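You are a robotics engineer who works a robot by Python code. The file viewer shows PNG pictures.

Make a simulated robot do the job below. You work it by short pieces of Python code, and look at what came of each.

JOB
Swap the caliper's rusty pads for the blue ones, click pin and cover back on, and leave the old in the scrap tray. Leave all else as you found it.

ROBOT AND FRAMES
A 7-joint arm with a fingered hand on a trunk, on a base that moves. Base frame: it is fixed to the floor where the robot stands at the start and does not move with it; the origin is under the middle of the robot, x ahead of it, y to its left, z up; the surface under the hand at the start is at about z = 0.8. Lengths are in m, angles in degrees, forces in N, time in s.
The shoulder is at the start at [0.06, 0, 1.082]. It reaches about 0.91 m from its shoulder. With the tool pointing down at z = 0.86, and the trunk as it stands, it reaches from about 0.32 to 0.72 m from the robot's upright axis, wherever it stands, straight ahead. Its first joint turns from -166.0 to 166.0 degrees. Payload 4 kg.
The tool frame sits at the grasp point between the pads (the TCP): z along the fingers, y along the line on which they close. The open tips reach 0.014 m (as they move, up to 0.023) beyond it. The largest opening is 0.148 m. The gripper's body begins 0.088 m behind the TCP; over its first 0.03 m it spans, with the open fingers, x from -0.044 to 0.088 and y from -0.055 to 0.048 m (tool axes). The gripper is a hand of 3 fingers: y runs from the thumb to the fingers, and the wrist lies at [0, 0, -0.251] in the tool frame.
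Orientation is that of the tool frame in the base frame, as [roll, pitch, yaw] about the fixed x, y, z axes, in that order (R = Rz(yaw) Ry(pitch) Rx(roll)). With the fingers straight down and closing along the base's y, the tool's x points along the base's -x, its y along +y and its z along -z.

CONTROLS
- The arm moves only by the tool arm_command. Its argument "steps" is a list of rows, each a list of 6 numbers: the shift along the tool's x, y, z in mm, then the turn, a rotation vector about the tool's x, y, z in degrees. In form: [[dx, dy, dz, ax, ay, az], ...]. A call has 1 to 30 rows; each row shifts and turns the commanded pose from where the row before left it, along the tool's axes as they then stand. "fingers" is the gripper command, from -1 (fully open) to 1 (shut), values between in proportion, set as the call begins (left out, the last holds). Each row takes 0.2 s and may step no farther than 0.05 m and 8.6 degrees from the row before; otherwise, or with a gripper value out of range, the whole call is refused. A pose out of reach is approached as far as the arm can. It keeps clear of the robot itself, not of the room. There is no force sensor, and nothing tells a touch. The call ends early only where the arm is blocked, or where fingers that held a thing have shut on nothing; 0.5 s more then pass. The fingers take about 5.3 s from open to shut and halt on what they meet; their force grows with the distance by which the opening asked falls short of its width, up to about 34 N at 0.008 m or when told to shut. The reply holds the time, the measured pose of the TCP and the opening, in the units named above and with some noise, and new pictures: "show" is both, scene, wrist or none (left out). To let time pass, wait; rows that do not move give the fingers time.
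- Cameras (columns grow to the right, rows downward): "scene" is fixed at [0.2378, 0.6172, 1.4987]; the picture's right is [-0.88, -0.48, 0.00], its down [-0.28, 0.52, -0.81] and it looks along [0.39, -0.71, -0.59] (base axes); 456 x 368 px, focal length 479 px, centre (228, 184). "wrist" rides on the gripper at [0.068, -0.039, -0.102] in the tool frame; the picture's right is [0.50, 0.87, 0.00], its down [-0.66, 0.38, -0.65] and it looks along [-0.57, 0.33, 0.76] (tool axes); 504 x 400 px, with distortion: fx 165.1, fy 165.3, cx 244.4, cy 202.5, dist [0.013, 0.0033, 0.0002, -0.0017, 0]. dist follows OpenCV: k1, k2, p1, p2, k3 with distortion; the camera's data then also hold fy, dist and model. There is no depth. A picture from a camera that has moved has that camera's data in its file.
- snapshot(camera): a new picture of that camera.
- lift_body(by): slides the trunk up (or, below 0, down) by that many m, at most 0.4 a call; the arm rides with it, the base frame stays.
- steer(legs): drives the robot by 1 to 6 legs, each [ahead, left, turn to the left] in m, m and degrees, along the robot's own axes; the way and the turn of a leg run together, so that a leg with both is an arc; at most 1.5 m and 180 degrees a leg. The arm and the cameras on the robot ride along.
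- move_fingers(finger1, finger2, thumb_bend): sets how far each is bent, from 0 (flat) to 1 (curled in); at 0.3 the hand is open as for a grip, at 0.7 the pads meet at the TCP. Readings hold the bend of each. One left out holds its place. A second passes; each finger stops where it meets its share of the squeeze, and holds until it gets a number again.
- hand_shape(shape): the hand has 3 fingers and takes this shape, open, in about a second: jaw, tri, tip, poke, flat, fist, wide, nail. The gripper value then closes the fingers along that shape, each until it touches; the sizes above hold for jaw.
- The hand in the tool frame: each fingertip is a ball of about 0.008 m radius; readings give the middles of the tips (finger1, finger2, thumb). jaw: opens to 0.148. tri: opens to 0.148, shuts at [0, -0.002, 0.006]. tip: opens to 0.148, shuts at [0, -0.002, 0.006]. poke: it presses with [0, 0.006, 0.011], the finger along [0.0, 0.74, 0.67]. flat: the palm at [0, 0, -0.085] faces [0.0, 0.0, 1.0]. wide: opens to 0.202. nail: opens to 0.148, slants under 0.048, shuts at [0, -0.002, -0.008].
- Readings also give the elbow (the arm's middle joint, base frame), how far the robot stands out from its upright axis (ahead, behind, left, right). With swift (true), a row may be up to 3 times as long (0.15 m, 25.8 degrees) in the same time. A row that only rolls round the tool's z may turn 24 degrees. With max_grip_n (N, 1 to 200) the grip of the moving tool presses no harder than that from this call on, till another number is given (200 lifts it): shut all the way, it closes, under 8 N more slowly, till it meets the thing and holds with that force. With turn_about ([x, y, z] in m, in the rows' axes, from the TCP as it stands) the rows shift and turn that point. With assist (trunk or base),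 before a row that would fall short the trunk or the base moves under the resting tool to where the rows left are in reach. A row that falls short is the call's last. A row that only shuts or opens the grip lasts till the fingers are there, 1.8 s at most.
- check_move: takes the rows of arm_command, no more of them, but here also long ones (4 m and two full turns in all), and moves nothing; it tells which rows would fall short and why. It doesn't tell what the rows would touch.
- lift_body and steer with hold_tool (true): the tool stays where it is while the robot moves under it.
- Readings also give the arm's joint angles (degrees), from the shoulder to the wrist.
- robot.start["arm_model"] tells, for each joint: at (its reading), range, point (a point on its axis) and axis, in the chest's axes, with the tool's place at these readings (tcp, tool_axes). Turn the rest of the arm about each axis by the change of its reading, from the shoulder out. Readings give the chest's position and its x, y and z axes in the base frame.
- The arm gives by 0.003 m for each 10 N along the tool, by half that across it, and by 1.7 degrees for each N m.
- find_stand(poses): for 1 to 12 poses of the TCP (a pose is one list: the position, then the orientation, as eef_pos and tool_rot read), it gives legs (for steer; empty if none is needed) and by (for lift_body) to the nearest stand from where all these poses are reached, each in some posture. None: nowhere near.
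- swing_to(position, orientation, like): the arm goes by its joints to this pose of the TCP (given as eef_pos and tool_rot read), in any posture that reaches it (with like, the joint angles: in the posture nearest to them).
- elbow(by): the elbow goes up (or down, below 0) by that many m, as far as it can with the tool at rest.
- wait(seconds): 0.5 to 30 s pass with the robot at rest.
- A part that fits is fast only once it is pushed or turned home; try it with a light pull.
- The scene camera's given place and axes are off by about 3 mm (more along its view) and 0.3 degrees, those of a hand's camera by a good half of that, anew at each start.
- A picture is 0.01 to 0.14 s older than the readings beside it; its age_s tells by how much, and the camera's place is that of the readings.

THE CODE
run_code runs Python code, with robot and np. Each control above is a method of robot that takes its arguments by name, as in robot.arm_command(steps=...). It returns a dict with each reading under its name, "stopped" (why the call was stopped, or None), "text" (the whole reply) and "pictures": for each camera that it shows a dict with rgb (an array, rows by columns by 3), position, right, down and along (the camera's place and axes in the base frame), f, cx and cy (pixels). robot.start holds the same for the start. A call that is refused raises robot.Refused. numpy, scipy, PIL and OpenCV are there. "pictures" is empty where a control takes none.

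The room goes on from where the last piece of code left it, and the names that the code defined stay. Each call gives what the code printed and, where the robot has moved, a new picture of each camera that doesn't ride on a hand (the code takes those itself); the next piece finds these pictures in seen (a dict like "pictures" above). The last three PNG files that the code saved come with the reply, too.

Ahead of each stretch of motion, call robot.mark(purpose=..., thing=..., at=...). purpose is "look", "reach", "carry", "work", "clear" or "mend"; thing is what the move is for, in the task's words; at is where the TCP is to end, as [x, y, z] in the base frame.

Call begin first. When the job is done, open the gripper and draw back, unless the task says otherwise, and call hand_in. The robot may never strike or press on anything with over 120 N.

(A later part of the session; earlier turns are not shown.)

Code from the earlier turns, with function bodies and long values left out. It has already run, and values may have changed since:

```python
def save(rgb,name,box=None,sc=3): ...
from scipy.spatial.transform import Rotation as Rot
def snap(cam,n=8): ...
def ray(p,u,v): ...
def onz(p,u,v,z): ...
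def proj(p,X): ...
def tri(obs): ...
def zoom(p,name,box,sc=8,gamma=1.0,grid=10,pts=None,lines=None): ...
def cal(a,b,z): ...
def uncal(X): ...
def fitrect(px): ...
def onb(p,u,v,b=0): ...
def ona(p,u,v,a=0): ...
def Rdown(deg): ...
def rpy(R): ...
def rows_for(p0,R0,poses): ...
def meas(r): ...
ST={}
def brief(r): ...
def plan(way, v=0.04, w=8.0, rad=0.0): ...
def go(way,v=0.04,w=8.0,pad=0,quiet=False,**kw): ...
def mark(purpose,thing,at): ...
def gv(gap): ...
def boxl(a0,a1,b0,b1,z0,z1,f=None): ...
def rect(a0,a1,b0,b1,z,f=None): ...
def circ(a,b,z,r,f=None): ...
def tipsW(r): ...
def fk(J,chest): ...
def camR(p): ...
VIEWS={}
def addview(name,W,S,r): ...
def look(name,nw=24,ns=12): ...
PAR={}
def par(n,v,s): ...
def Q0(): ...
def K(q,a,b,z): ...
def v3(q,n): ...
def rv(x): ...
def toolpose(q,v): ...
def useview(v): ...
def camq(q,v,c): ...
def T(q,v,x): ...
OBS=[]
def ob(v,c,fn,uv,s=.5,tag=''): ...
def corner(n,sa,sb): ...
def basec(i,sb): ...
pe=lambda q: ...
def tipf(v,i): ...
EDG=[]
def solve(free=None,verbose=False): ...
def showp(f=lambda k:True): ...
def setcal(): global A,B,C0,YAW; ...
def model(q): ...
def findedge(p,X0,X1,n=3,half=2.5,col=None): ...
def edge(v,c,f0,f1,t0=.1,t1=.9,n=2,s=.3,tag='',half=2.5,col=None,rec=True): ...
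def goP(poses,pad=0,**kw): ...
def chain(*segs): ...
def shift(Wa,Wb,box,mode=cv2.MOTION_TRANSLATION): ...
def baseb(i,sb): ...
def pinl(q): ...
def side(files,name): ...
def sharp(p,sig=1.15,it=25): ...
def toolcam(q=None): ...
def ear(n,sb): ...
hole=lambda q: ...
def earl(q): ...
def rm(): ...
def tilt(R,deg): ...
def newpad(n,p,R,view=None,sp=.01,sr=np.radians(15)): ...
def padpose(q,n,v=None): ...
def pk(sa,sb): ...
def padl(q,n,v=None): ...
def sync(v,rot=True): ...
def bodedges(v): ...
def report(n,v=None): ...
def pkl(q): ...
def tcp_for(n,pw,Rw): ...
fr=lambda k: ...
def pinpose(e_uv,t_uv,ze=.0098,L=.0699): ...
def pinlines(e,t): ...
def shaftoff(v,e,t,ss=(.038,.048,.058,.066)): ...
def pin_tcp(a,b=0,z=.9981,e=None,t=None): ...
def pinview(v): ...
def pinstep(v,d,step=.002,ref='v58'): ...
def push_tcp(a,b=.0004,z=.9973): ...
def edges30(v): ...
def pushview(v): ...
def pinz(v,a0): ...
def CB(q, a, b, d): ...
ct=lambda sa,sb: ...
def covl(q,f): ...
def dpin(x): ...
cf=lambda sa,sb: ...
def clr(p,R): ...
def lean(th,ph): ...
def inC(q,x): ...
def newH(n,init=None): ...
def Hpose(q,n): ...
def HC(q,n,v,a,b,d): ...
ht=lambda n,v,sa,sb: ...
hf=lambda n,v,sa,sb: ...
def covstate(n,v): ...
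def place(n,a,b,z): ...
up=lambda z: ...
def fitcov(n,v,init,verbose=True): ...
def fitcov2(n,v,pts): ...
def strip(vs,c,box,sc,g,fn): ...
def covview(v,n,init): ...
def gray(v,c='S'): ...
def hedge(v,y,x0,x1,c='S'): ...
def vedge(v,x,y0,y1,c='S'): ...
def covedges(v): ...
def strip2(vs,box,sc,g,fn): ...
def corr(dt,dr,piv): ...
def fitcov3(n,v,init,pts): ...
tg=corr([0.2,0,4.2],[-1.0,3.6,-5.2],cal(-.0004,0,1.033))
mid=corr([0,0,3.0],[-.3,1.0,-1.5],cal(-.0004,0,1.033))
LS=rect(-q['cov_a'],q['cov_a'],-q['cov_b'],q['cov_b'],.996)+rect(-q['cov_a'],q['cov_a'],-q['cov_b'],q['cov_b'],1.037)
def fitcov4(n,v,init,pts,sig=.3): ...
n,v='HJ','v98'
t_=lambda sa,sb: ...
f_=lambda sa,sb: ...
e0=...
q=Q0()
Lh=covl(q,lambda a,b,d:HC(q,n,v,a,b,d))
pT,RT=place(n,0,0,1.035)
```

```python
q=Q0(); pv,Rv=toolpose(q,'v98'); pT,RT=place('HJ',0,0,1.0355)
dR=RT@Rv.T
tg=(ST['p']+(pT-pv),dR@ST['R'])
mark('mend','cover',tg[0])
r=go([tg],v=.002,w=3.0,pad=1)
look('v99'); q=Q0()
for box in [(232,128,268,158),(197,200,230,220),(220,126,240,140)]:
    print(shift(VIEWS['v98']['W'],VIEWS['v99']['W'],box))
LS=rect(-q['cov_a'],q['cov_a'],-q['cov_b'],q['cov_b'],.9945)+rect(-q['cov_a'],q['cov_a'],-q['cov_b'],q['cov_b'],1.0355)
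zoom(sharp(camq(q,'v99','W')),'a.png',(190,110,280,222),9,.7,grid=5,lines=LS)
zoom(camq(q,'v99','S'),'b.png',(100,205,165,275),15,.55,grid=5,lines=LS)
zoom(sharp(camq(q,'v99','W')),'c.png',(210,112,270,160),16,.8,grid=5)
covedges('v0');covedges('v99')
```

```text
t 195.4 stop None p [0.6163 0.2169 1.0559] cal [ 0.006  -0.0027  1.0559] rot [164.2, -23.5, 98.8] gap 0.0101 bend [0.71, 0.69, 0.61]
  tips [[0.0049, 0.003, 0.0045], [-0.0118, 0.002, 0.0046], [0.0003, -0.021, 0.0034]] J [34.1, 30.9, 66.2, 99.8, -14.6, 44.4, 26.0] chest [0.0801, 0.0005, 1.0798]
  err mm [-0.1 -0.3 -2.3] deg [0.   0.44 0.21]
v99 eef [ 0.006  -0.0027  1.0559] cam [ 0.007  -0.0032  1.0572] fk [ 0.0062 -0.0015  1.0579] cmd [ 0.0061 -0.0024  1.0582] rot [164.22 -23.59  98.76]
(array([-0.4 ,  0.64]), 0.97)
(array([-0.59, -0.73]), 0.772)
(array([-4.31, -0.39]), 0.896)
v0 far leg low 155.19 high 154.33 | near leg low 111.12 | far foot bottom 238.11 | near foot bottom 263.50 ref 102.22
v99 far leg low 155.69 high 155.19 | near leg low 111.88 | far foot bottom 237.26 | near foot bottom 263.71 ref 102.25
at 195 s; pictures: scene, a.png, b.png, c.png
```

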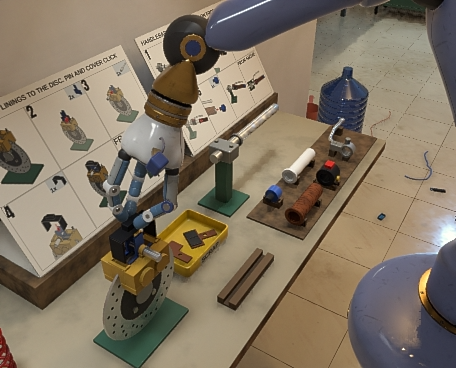

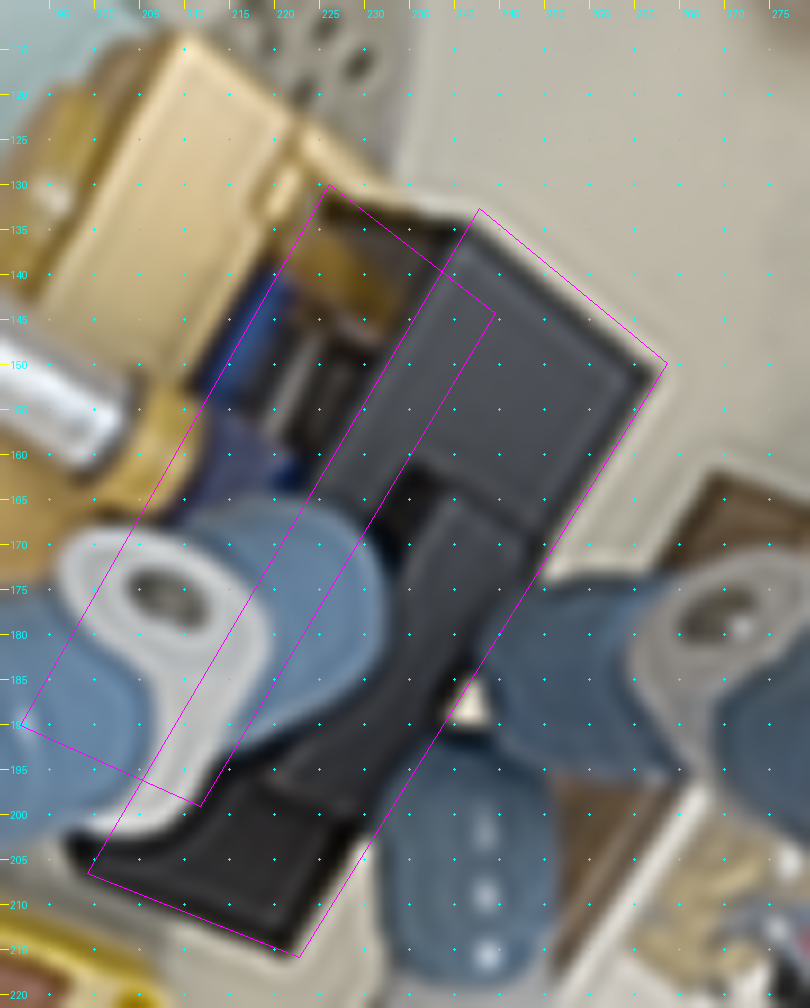

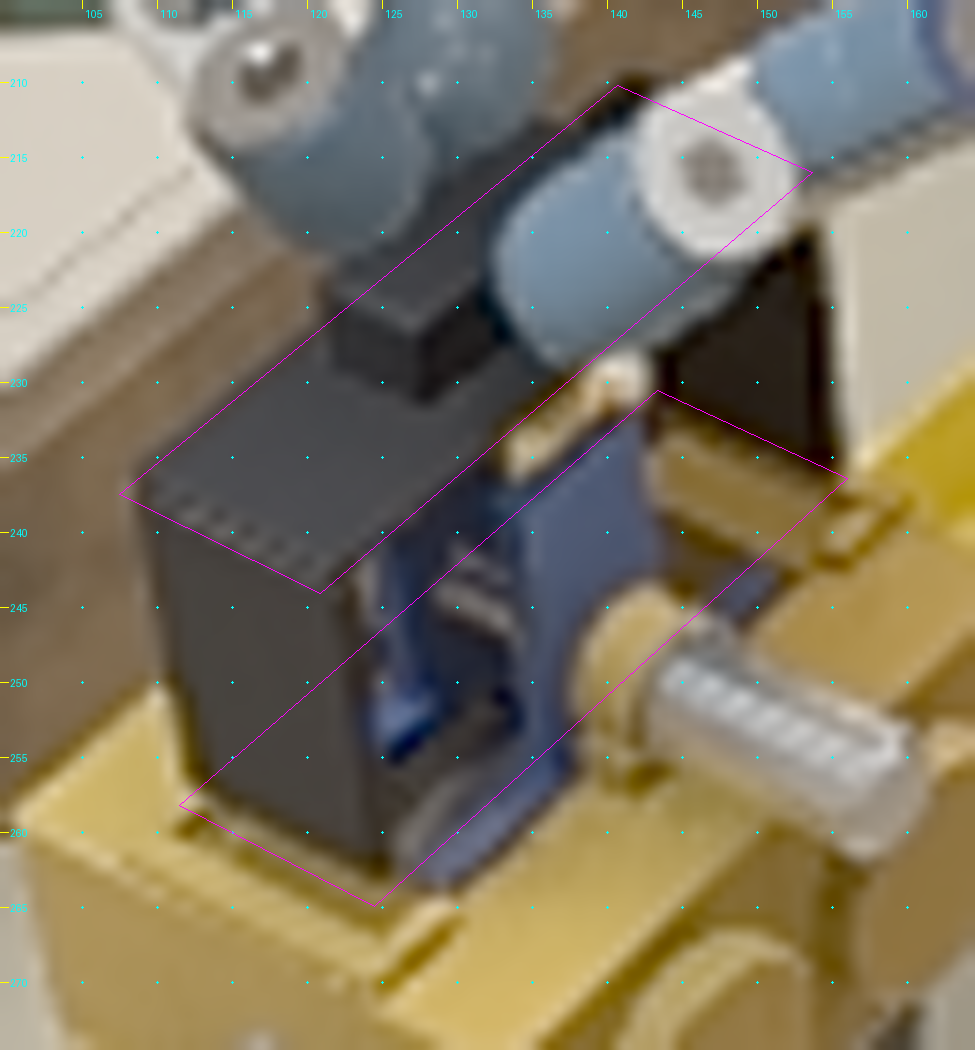

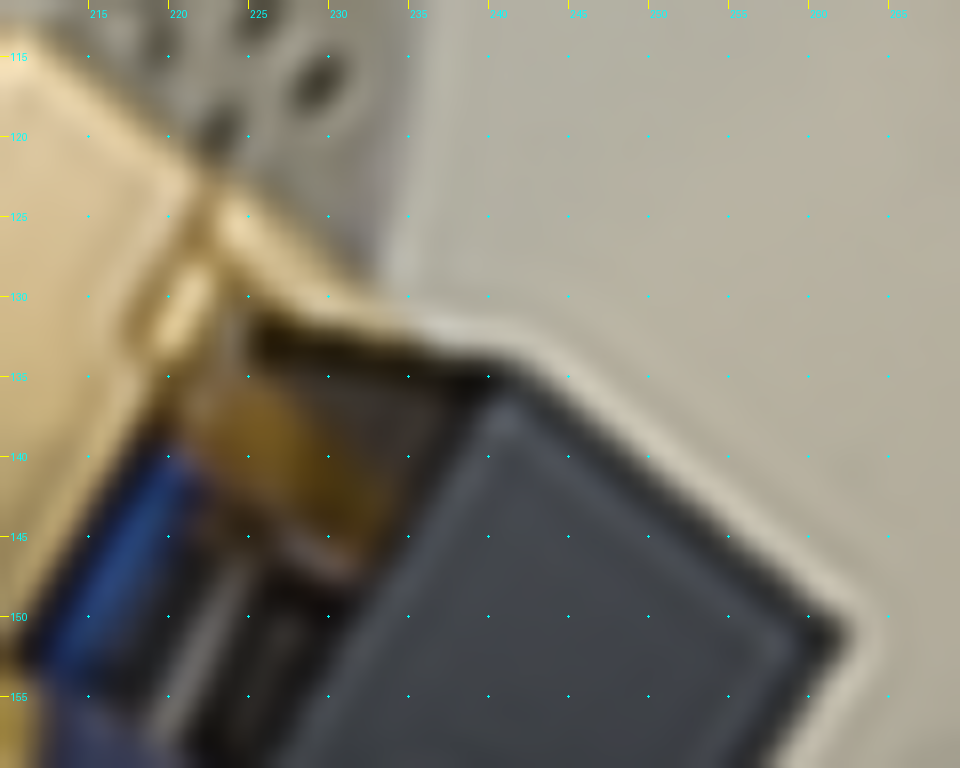

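```python
def fitcov5(n,v,init,foot=None,free=True,show=True):
    newH(n,init); OBS[:]=[o for o in OBS if o[0]!=v]
    if foot: ob(v,'W',hf(n,v,-1,1),foot,.3,'hand')
    t_=lambda sa,sb:ht(n,v,sa,sb); f_=lambda sa,sb:hf(n,v,sa,sb)
    for it in range(2):
        EDG[:]=[e for e in EDG if e[0]!=v]; e0=len(EDG)
        edge(v,'W',corner('bod',-1,1),corner('bod',1,1),.04,.22,n=2,tag='bod b1',s=.3)
        edge(v,'W',corner('bod',-1,1),corner('bod',-1,-1),.05,.38,tag='bod a0')
        edge(v,'W',t_(-1,1),t_(1,1),.15,.9,tag='c b1')
        edge(v,'W',t_(1,1),t_(1,-1),.04,.25,tag='c a1')
        edge(v,'W',t_(1,1),t_(1,-1),.85,.96,n=1,tag='c a1b')
        edge(v,'W',t_(-1,-1),t_(1,-1),.15,.9,tag='c b0')
        edge(v,'W',t_(-1,1),f_(-1,1),.15,.75,tag='c leg')
        edge(v,'S',t_(1,1),f_(1,1),.72,.88,n=1,tag='leg a1',s=.2)
        edge(v,'S',t_(1,1),f_(1,1),.05,.45,n=1,tag='leg a1 up',col=[1,0,-1])
        edge(v,'S',t_(1,1),t_(1,-1),.04,.28,n=1,tag='top a1',col=[1,0,-1])
        edge(v,'S',t_(-1,-1),f_(-1,-1),.3,.8,n=2,tag='leg b0',s=.2)
        if free: edge(v,'S',f_(1,1),f_(-1,1),.25,.85,n=2,tag='foot',half=1.5)
        solve(lambda k:k[:2]==n or k[:len(v)+1]==v+'_')
    q=Q0()
    if show:
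        for v_,c,fn,uv,nn,s,tag in EDG[e0:]: print(c,tag,np.round(((proj(camq(q,v_,c),fn(q))-uv)*nn).sum(1),2),end='; ')
    print(); covstate(n,v)
    Lh=covl(q,lambda a,b,d:HC(q,n,v,a,b,d))
    zoom(sharp(camq(q,v,'W')),'a.png',(190,110,280,222),9,.7,grid=5,lines=Lh)
    zoom(camq(q,v,'S'),'b.png',(100,205,165,275),14,.55,grid=5,lines=Lh)
fitcov5('HB','v91','HA',(230.8,130))
fitcov5('HK','v99','HJ',(225,130.6))
```

```text
cost 434.3 n 879
cost 434.2 n 879
W bod b1 [0.07 0.07]; W bod a0 [0.09 0.39]; W c b1 [0.32 0.11]; W c a1 [ 0.04 -0.06]; W c a1b [-0.7]; W c b0 [-0.13  0.07]; W c leg [0.29 0.29]; S leg a1 [0.07]; S leg a1 up [-0.12]; S top a1 [0.24]; S leg b0 [-0.21 -0.11]; S foot [0.11 0.11]; 
HB v91 in hand [-4.4 -8.  19. ] [ 4.8 -0.1  4.7] | top [  -0.    -0.6 1038. ] rot(A,B,Z) [-0.3  0.4  0.3] feet [array([ -0.5,  34.9, 996.8]), array([ -0.1, -36.7, 997.2])]
cost 456.5 n 901
cost 455.2 n 901
W bod b1 [-0.06 -0.06]; W bod a0 [0.02 0.22]; W c b1 [0.2  0.13]; W c a1 [ 0.07 -0.01]; W c a1b [-0.6]; W c b0 [0.27 0.29]; W c leg [0.2  0.32]; S leg a1 [0.02]; S leg a1 up [0.14]; S top a1 [0.37]; S leg b0 [-0.02 -0.23]; S foot [0.32 0.42]; 
HK v99 in hand [ -6.1 -11.5  18.8] [ 7.8 -3.6  9.3] | top [   0.2   -1.6 1035.9] rot(A,B,Z) [0.7 0.4 0.2] feet [array([ -0.1,  34.7, 995.3]), array([  0.1, -36.9, 994.5])]
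at 195 s; pictures: a.png, b.png
```

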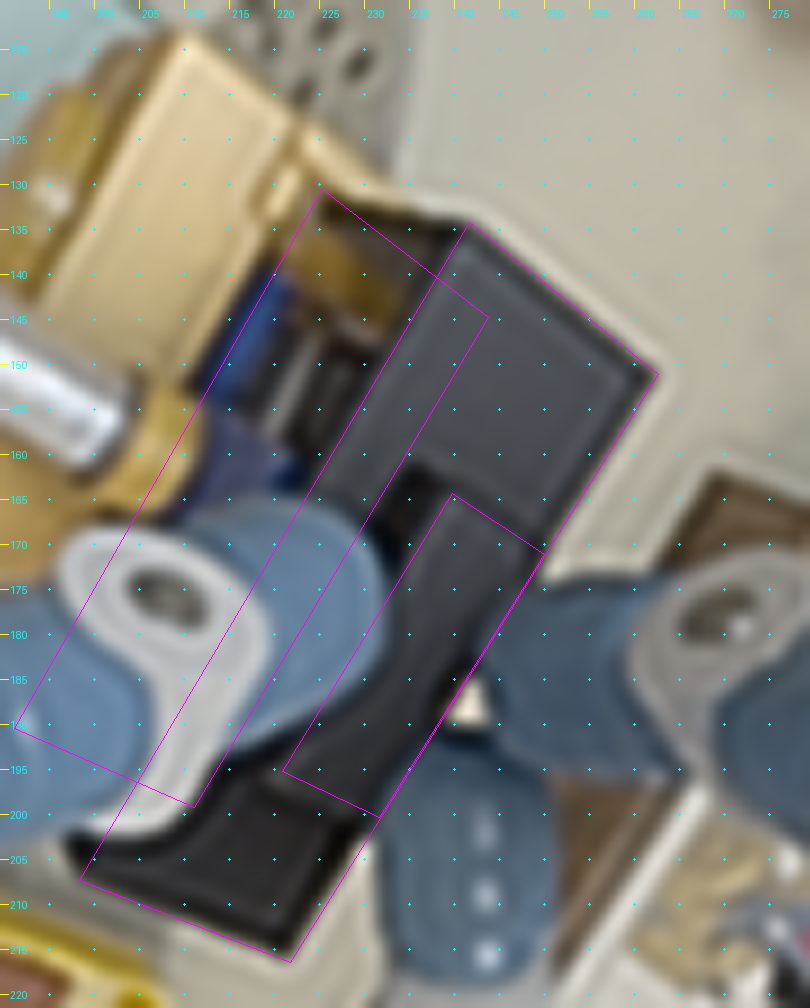

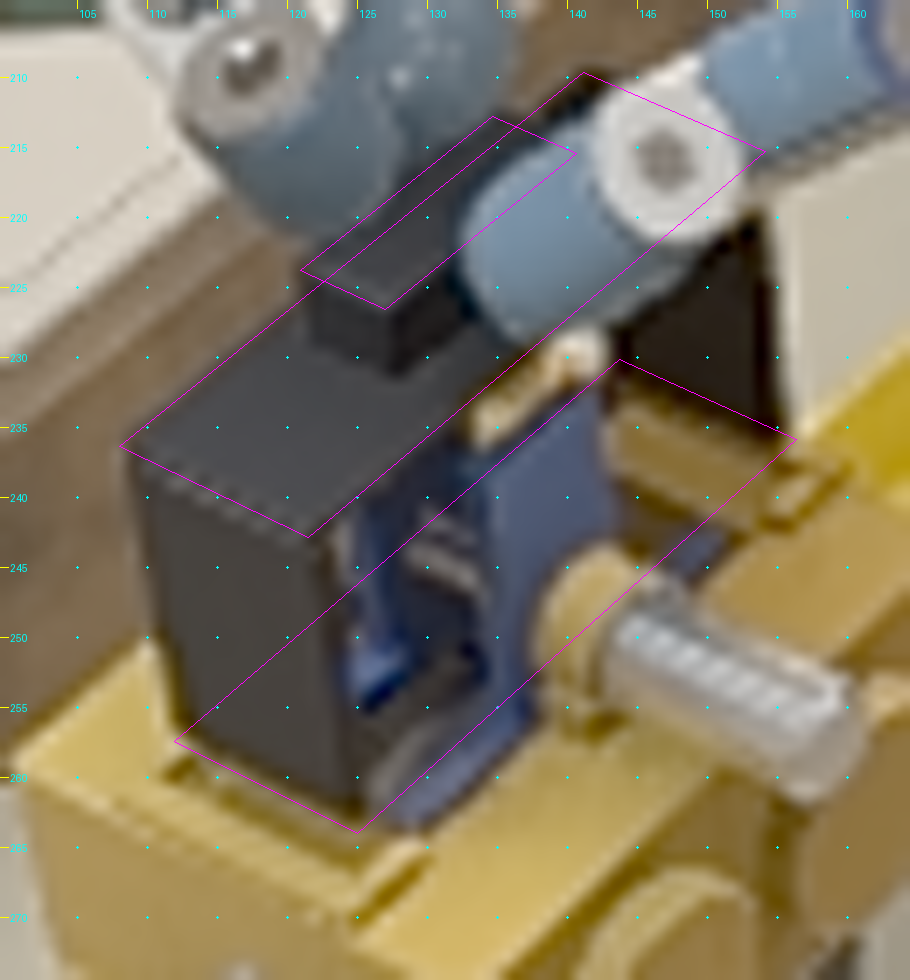

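```python
tg=corr([0,.2,-2.6],[0,0,0],cal(0,0,.995))
mark('carry','cover',place('HK',0,0,1.028)[0])
r=go([tg],v=.0015,pad=1)
look('v100'); fitcov5('HL','v100','HK',(225,130.6)); covedges('v0'); covedges('v100')
strip2(['v99','v100'],(212,118,244,146),22,.8,'c.png')
```

```text
t 196.5 stop None p [0.6166 0.2184 1.055 ] cal [ 0.0062 -0.0012  1.055 ] rot [164.4, -23.5, 98.7] gap 0.0101 bend [0.71, 0.69, 0.61]
  tips [[0.0056, 0.0038, 0.0043], [-0.0118, 0.002, 0.0046], [0.0003, -0.021, 0.0034]] J [33.8, 31.1, 65.8, 100.0, -14.8, 44.1, 26.1] chest [0.0801, 0.0007, 1.0798]
  err mm [ 0.2  1.  -0.6] deg [-0.03  0.62  0.19]
v100 eef [ 0.0062 -0.0012  1.055 ] cam [ 0.0065 -0.0028  1.055 ] fk [ 0.0064 -0.0017  1.0544] cmd [ 0.0061 -0.0022  1.0556] rot [164.32 -23.52  98.71]
cost 483.8 n 923
cost 484.1 n 923
W bod b1 [0.18 0.28]; W bod a0 [-0.2  0. ]; W c b1 [0.31 0.29]; W c a1 [0.04 0.04]; W c a1b [-0.19]; W c b0 [-0.24 -0.14]; W c leg [0.11 0.31]; S leg a1 [0.21]; S leg a1 up [0.59]; S top a1 [0.92]; S leg b0 [ 0.12 -0.27]; S foot [-0.88 -0.99]; 
HL v100 in hand [ -6.5 -11.2  19.9] [ 8.6 -3.9 10.1] | top [   0.9   -0.7 1031.7] rot(A,B,Z) [ 0.3  1.6 -0.4] feet [array([ -0. ,  35.3, 990.9]), array([ -0.5, -36.3, 990.5])]
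v0 far leg low 155.19 high 154.33 | near leg low 111.12 | far foot bottom 238.11 | near foot bottom 263.50 ref 102.22
v100 far leg low 155.39 high 155.01 | near leg low 111.42 | far foot bottom 235.22 | near foot bottom 263.79 ref 102.24
at 196 s; pictures: scene, a.png, b.png, c.png
```

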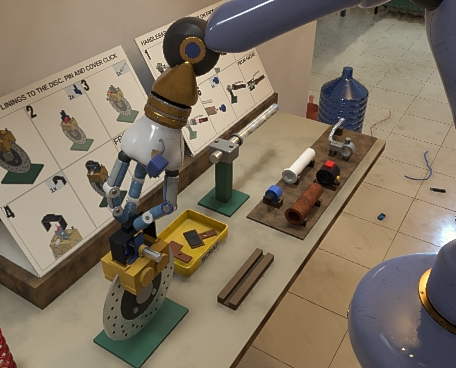

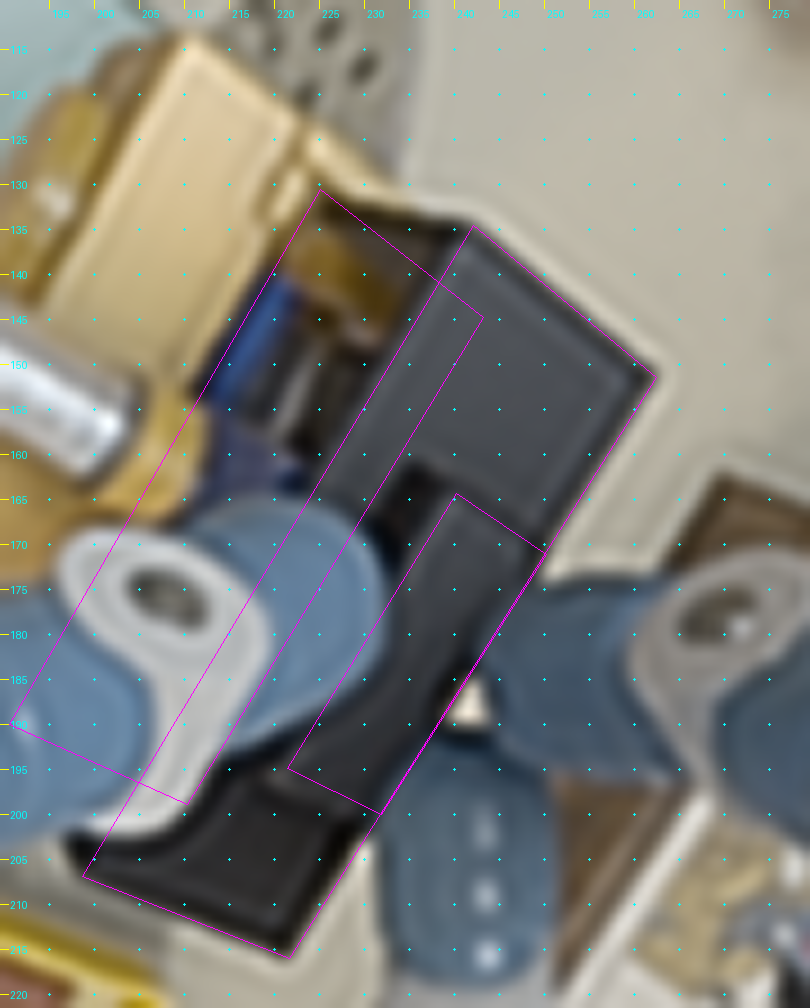

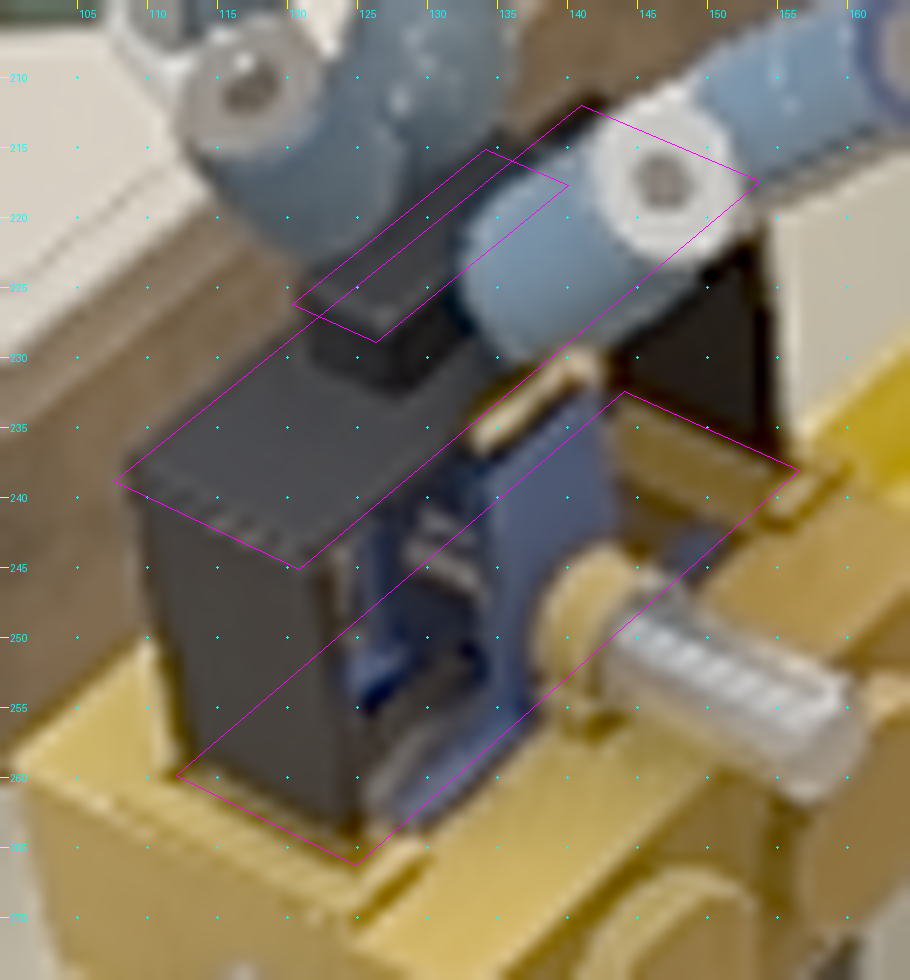

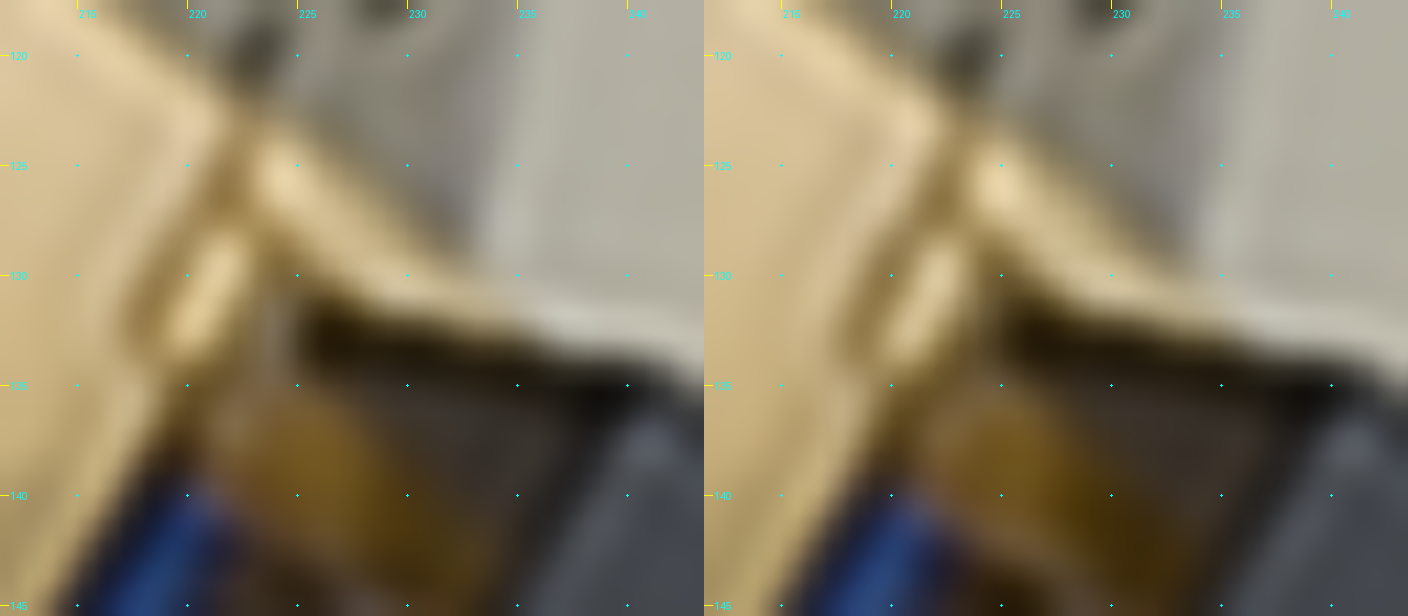

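```python
fitcov5('HL','v100','HK',(225,130.6),free=False,show=False)
tg=corr([0,.25,-2.6],[0,0,0],cal(0,0,.995))
mark('carry','cover',place('HK',0,0,1.028)[0])
r=go([tg],v=.0015,pad=1)
look('v101'); fitcov5('HM','v101','HK',None,free=False); covedges('v0'); covedges('v101')
for box in [(236,130,266,158),(197,203,226,220)]:
    print(shift(VIEWS['v100']['W'],VIEWS['v101']['W'],box))
strip2(['v100','v101'],(212,118,244,146),22,.8,'c.png')
strip(['v0','v101'],'S',(102,205,162,275),14,.55,'b.png')
```

```text
cost 462.5 n 921
cost 463.8 n 921

HL v100 in hand [ -6.3 -11.4  19.2] [ 8.1 -3.7  9.5] | top [   0.5   -1.1 1033. ] rot(A,B,Z) [0.5 0.8 0. ] feet [array([ -0.1,  35.1, 992.3]), array([ -0.1, -36.5, 991.7])]
t 197.3 stop None p [0.6157 0.218  1.053 ] cal [ 0.0053 -0.0016  1.053 ] rot [164.2, -23.6, 98.7] gap 0.0101 bend [0.71, 0.69, 0.61]
  tips [[0.0056, 0.0038, 0.0043], [-0.0118, 0.002, 0.0046], [0.0003, -0.021, 0.0034]] J [33.8, 31.1, 65.7, 100.5, -14.8, 43.5, 26.1] chest [0.0801, 0.0005, 1.0799]
  err mm [-0.8  0.3  0. ] deg [0.1  0.45 0.11]
v101 eef [ 0.0053 -0.0016  1.053 ] cam [ 0.0058 -0.002   1.0527] fk [ 0.0055 -0.0013  1.0519] cmd [ 0.0061 -0.0019  1.053 ] rot [164.16 -23.63  98.76]
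cost 470.8 n 939
cost 470.6 n 939
W bod b1 [0.02 0.12]; W bod a0 [-0.11  0.09]; W c b1 [0.19 0.1 ]; W c a1 [-0.02 -0.01]; W c a1b [-0.25]; W c b0 [0.05 0.17]; W c leg [0.19 0.18]; S leg a1 [0.25]; S leg a1 up [0.14]; S top a1 [0.4]; S leg b0 [ 0.01 -0.19]; 
HM v101 in hand [ -6.  -11.6  19.3] [ 6.  -2.9  9. ] | top [  -0.6   -0.7 1030.8] rot(A,B,Z) [ 1.5 -1.4 -0.2] feet [array([  0.5,  36.1, 990.8]), array([  0.2, -35.4, 988.9])]
v0 far leg low 155.19 high 154.33 | near leg low 111.12 | far foot bottom 238.11 | near foot bottom 263.50 ref 102.22
v101 far leg low 155.25 high 155.03 | near leg low 111.08 | far foot bottom 237.83 | near foot bottom 263.31 ref 102.24
(array([ 0.41, -0.05]), 1.0)
(array([ 0.21, -0.27]), 0.993)
at 197 s; pictures: scene, a.png, c.png, b.png
```

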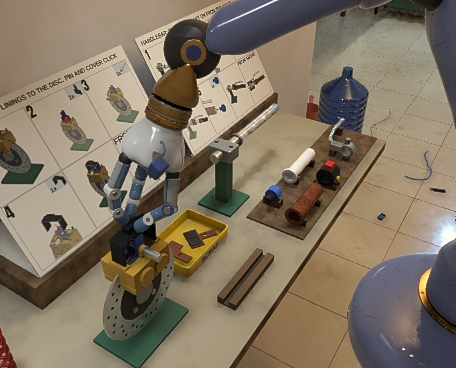

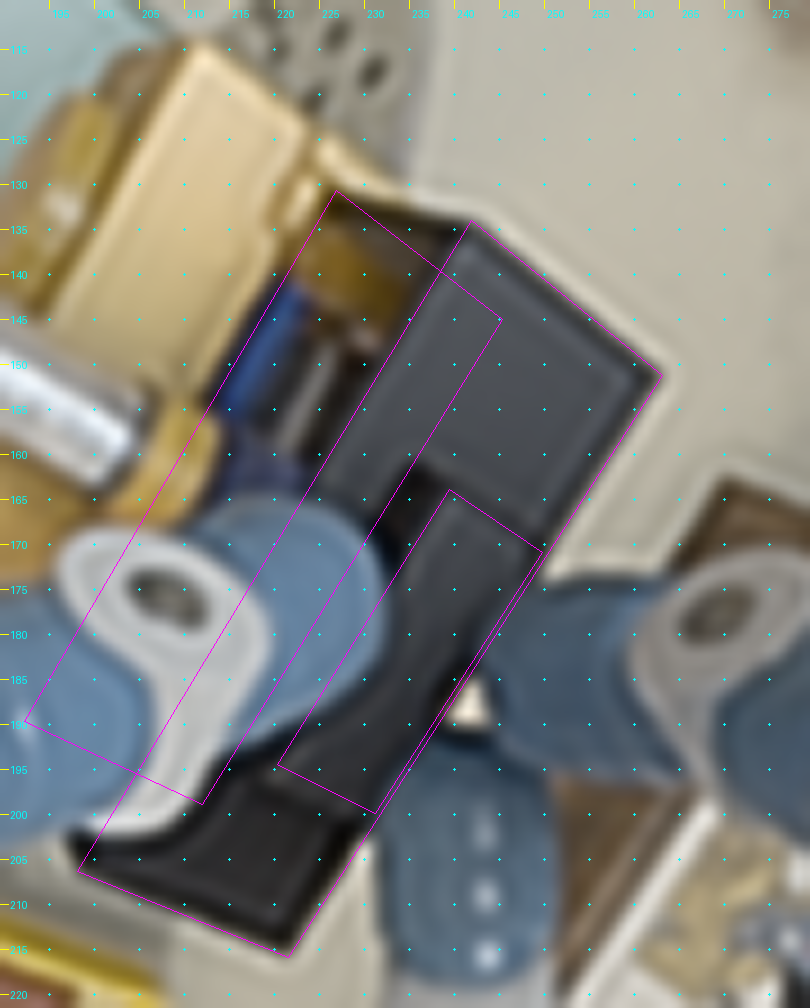

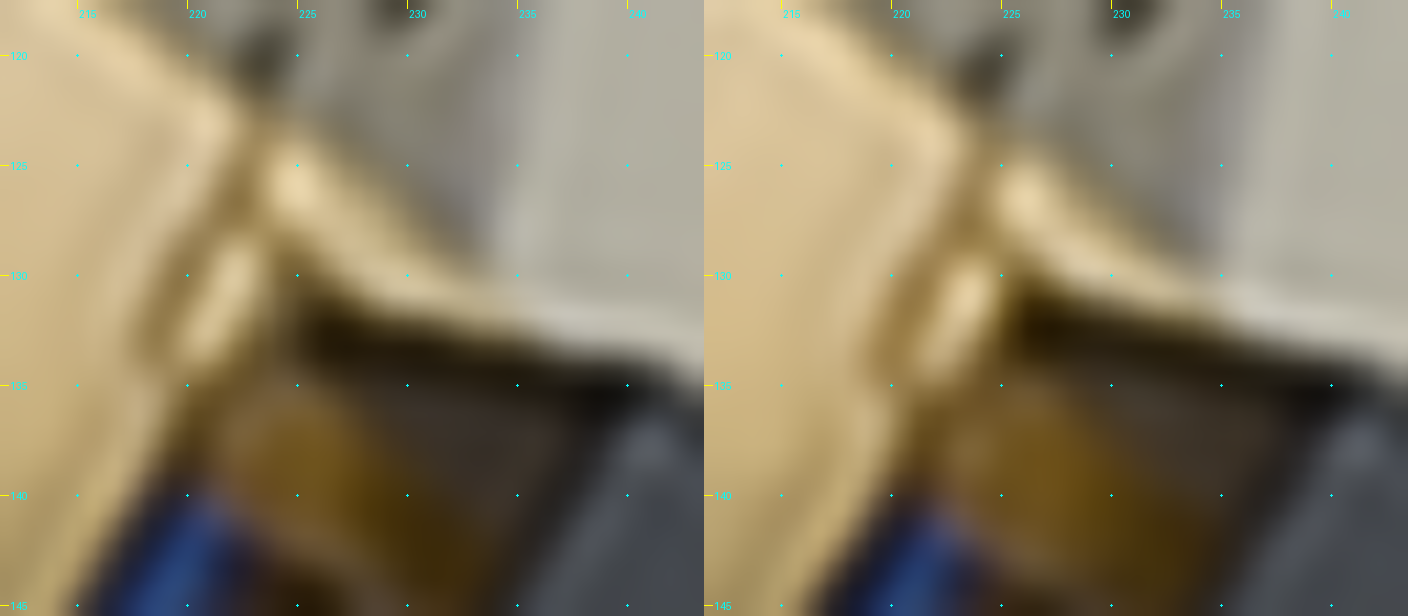

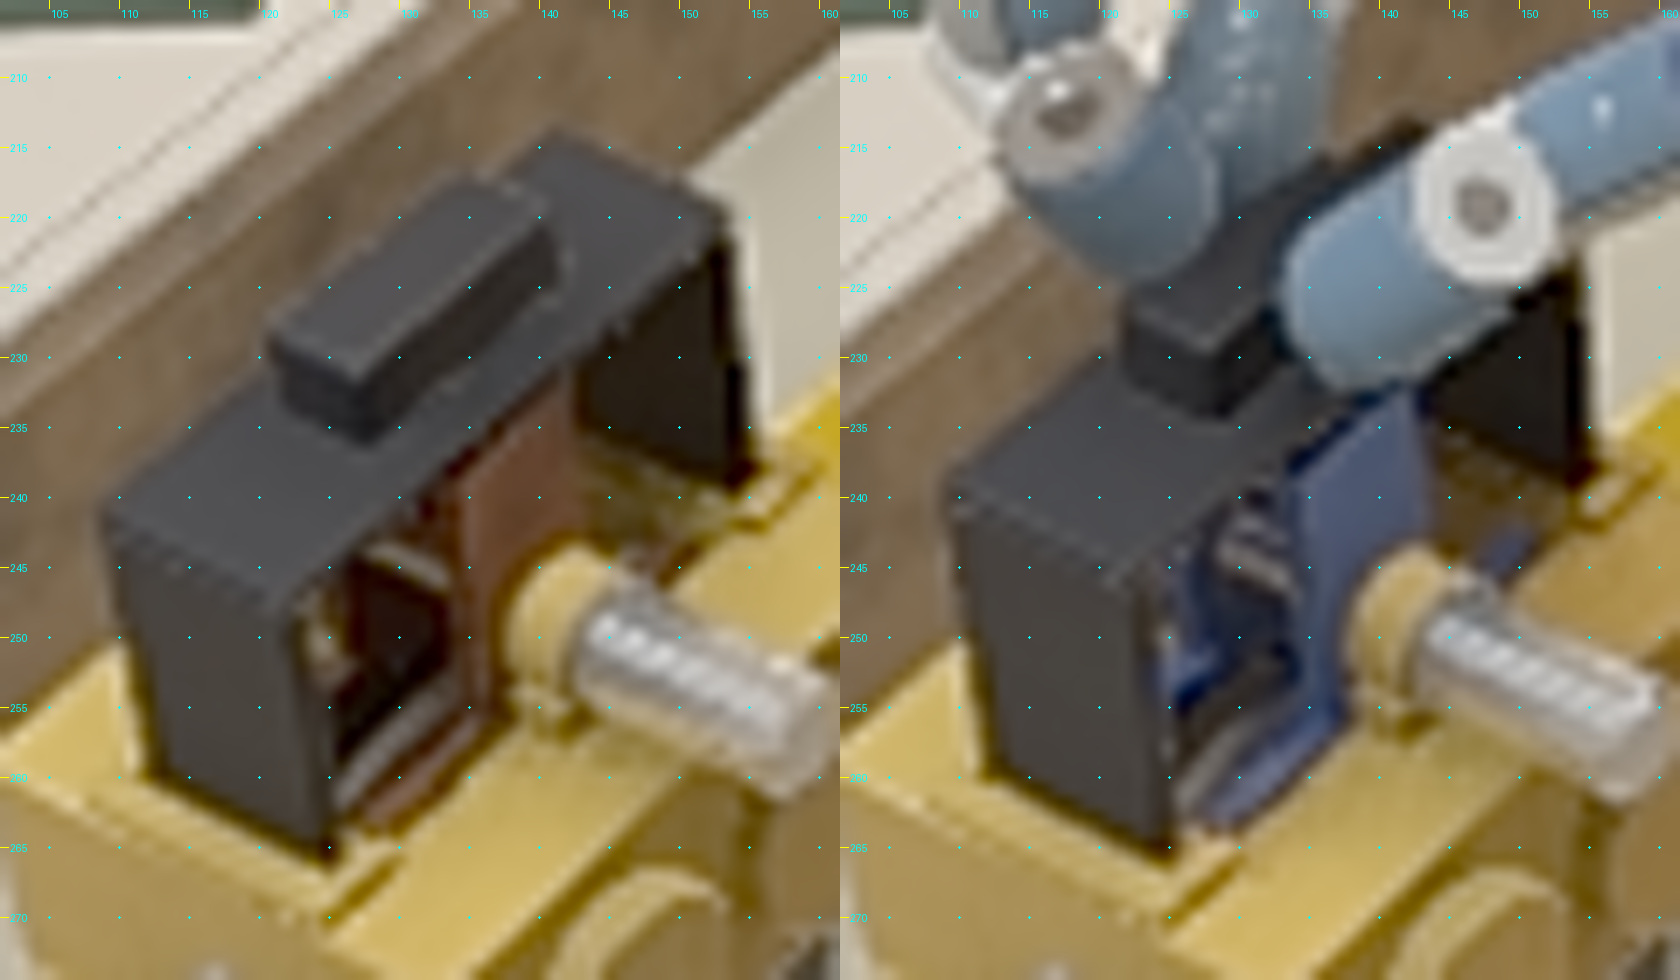

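```python
tg=corr([0,.2,-.2],[-1.0,1.4,.3],cal(-.0006,-.0007,1.031))
mark('carry','cover',place('HK',0,0,1.028)[0])
r=go([tg],v=.0015,w=.8,pad=1)
look('v102'); fitcov5('HN','v102','HM',None,free=False); covedges('v0'); covedges('v102')
for box in [(236,130,266,158),(197,203,226,220)]:
    print(shift(VIEWS['v101']['W'],VIEWS['v102']['W'],box))
strip2(['v101','v102'],(212,118,244,146),22,.8,'c.png')
strip(['v0','v102'],'S',(102,205,162,275),14,.55,'b.png')
```

```text
t 198.4 stop None p [0.6171 0.2196 1.0535] cal [0.0066 0.0001 1.0535] rot [165.5, -22.6, 98.3] gap 0.0102 bend [0.71, 0.69, 0.61]
  tips [[0.0056, 0.0038, 0.0043], [-0.0118, 0.002, 0.0046], [0.0003, -0.021, 0.0034]] J [31.7, 31.6, 64.4, 98.5, -15.5, 45.9, 27.0] chest [0.0799, 0.0007, 1.0798]
  err mm [0.1 1.3 0.9] deg [-0.15  0.03 -0.08]
v102 eef [0.0066 0.0001 1.0535] cam [0.0078 0.     1.0528] fk [0.0071 0.0001 1.0521] cmd [ 0.0067 -0.0013  1.0526] rot [165.56 -22.59  98.29]
cost 476.9 n 957
cost 478.1 n 957
W bod b1 [0.1 0.1]; W bod a0 [-0.08  0.22]; W c b1 [0.21 0.14]; W c a1 [ 0.02 -0.08]; W c a1b [-0.27]; W c b0 [-0.02  0.19]; W c leg [0.26 0.15]; S leg a1 [0.17]; S leg a1 up [0.22]; S top a1 [0.42]; S leg b0 [-0.13 -0.05]; 
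HN v102 in hand [ -5.9 -11.8  19.2] [ 6.  -2.3  9.1] | top [   0.2    0.5 1031.2] rot(A,B,Z) [ 0.8 -0.2 -0.1] feet [array([  0.4,  36.9, 990.7]), array([  0.3, -34.7, 989.6])]
v0 far leg low 155.19 high 154.33 | near leg low 111.12 | far foot bottom 238.11 | near foot bottom 263.50 ref 102.22
v102 far leg low 154.76 high 154.18 | near leg low 110.49 | far foot bottom 237.51 | near foot bottom 263.61 ref 102.24
(array([ 0.12, -0.13]), 1.0)
(array([-0.11, -0.22]), 0.981)
at 198 s; pictures: scene, a.png, c.png, b.png
```

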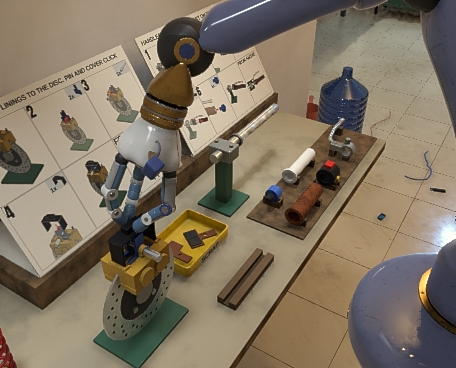

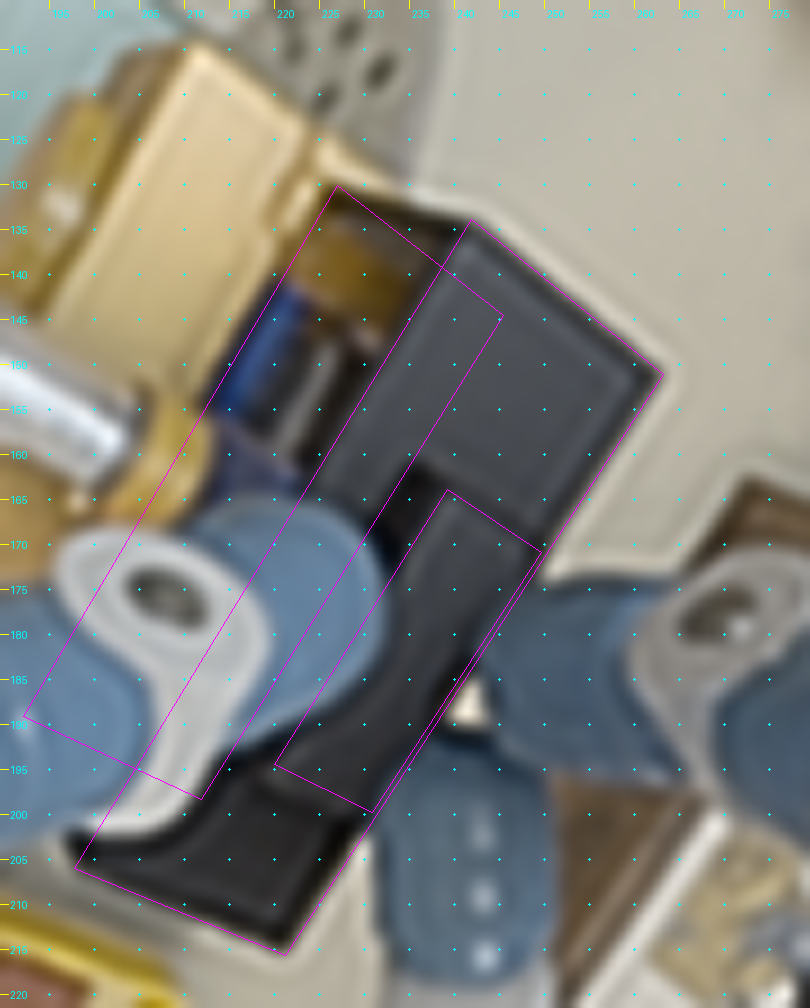

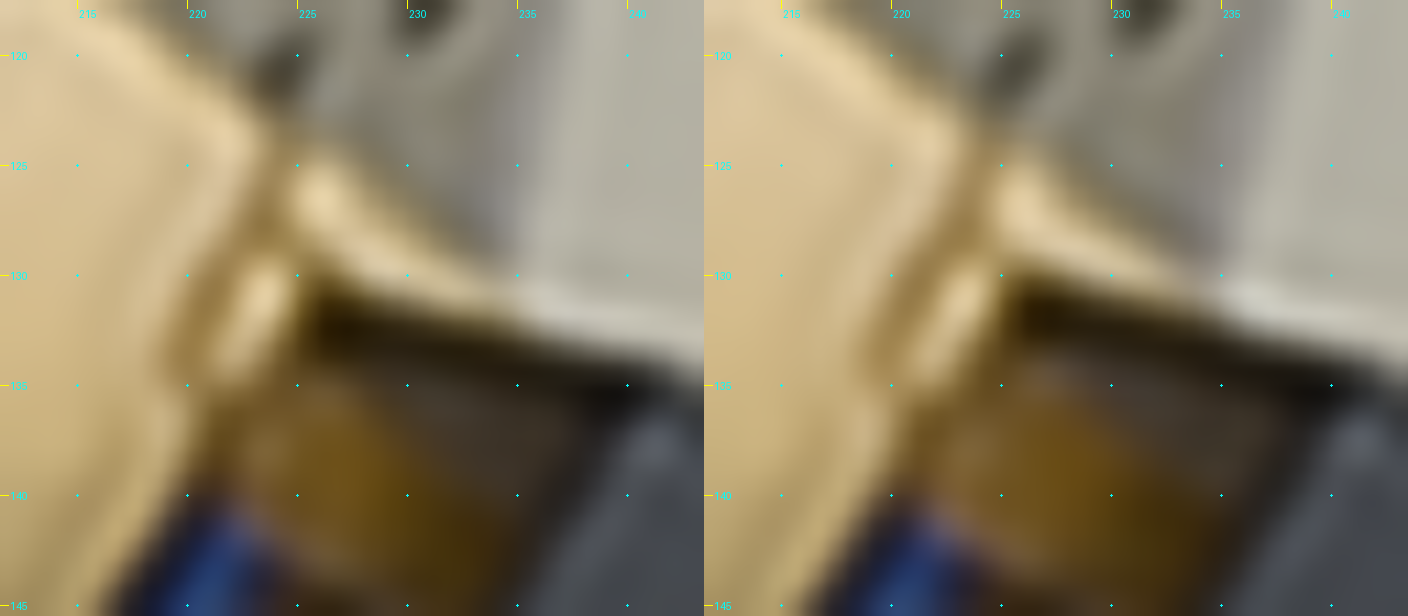

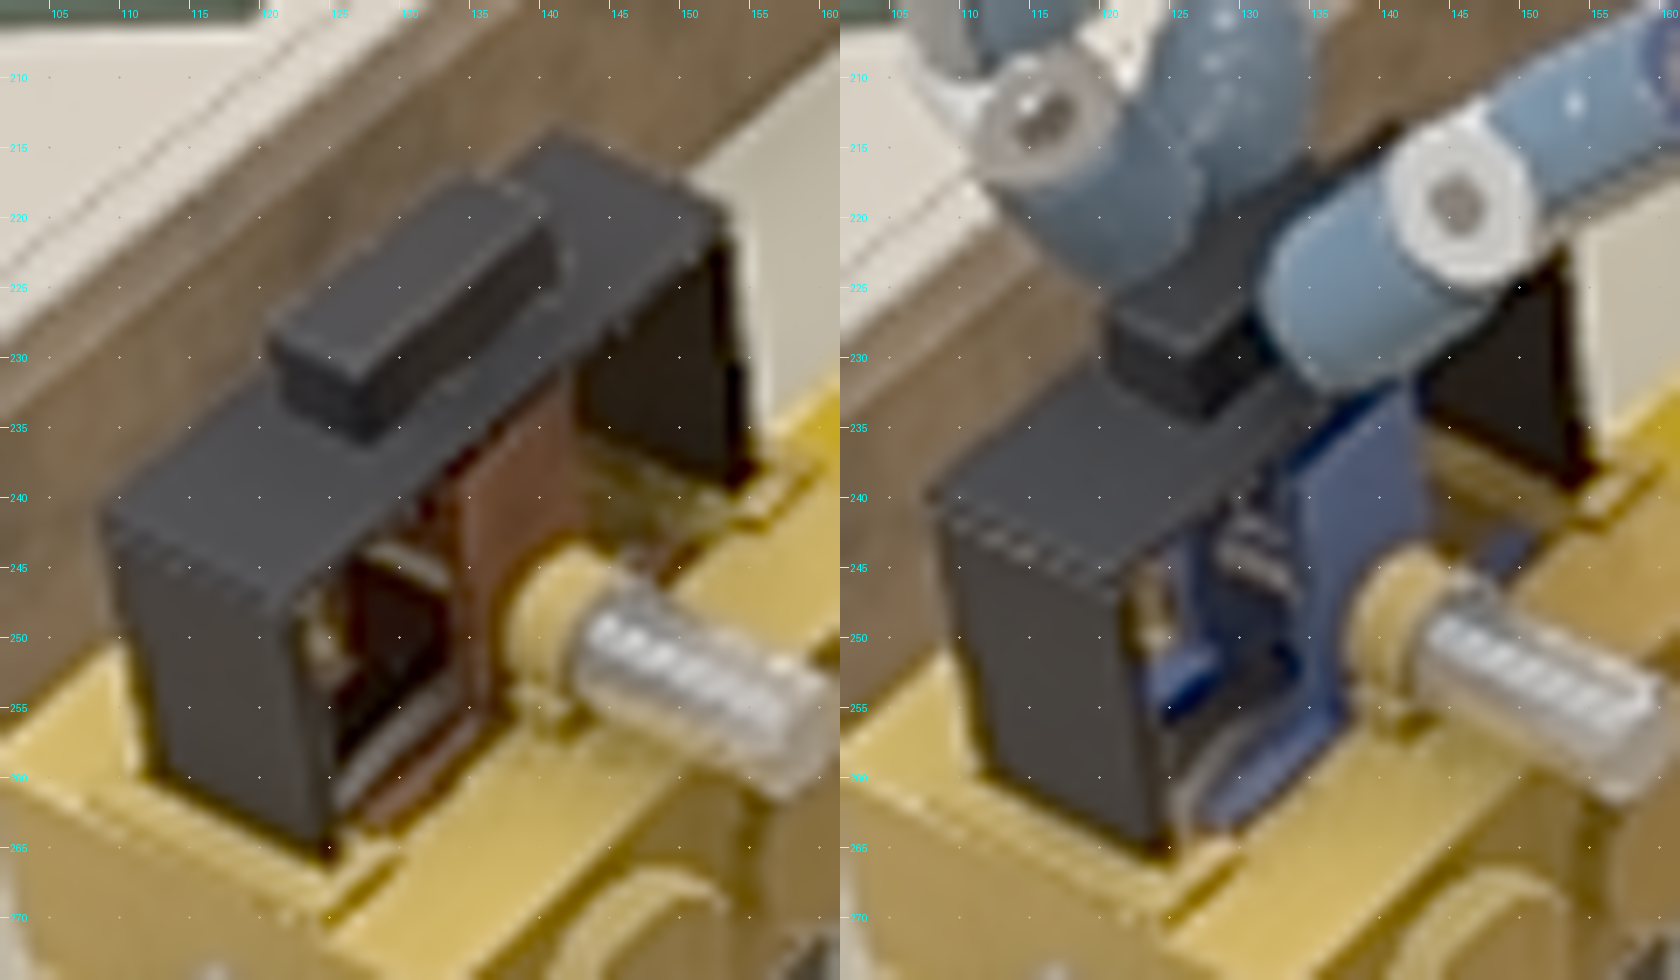

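```python
tg=corr([-.7,-1.6,-.3],[0,0,0],cal(0,0,1.031))
mark('carry','cover',place('HN',0,0,1.028)[0])
r=go([tg],v=.001,w=.8,pad=1)
look('v103'); fitcov5('HO','v103','HN',None,free=False); covedges('v0'); covedges('v103')
for box in [(236,130,266,158),(197,203,226,220)]:
    print(shift(VIEWS['v102']['W'],VIEWS['v103']['W'],box))
strip2(['v102','v103'],(212,118,244,146),22,.8,'c.png')
strip(['v0','v103'],'S',(102,205,162,275),14,.55,'b.png')
```

```text
t 199.3 stop None p [0.6171 0.2194 1.0506] cal [ 0.0067 -0.0001  1.0506] rot [165.4, -22.6, 98.3] gap 0.0102 bend [0.71, 0.69, 0.61]
  tips [[0.0056, 0.0038, 0.0043], [-0.0118, 0.002, 0.0046], [0.0003, -0.021, 0.0034]] J [32.0, 31.5, 64.4, 98.7, -15.4, 45.6, 26.9] chest [0.0799, 0.0005, 1.0798]
  err mm [ 0.9  2.7 -1.7] deg [-0.14 -0.06 -0.12]
v103 eef [ 0.0067 -0.0001  1.0506] cam [ 0.0076 -0.0016  1.0507] fk [ 0.0079 -0.0015  1.0519] cmd [ 0.006  -0.0029  1.0523] rot [165.47 -22.67  98.32]
cost 492.1 n 975
cost 493.5 n 975
W bod b1 [0.04 0.04]; W bod a0 [-0.18  0.12]; W c b1 [0.22 0.11]; W c a1 [-0.03 -0.04]; W c a1b [-0.29]; W c b0 [0.12 0.2 ]; W c leg [0.17 0.29]; S leg a1 [0.22]; S leg a1 up [0.33]; S top a1 [0.97]; S leg b0 [-0.14 -0.05]; 
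HO v103 in hand [ -5.8 -11.7  18.9] [ 6.8 -1.4  9.8] | top [   0.5   -0.3 1029.3] rot(A,B,Z) [ 1.9  0.7 -0.3] feet [array([  0.2,  36.8, 989.5]), array([ -0.2, -34.7, 987.2])]
v0 far leg low 155.19 high 154.33 | near leg low 111.12 | far foot bottom 238.11 | near foot bottom 263.50 ref 102.22
v103 far leg low 155.15 high 154.36 | near leg low 110.75 | far foot bottom 239.46 | near foot bottom 263.37 ref 102.22
(array([ 0.35, -0.01]), 0.999)
(array([-0.15, -0.22]), 0.998)
at 199 s; pictures: scene, a.png, c.png, b.png
```

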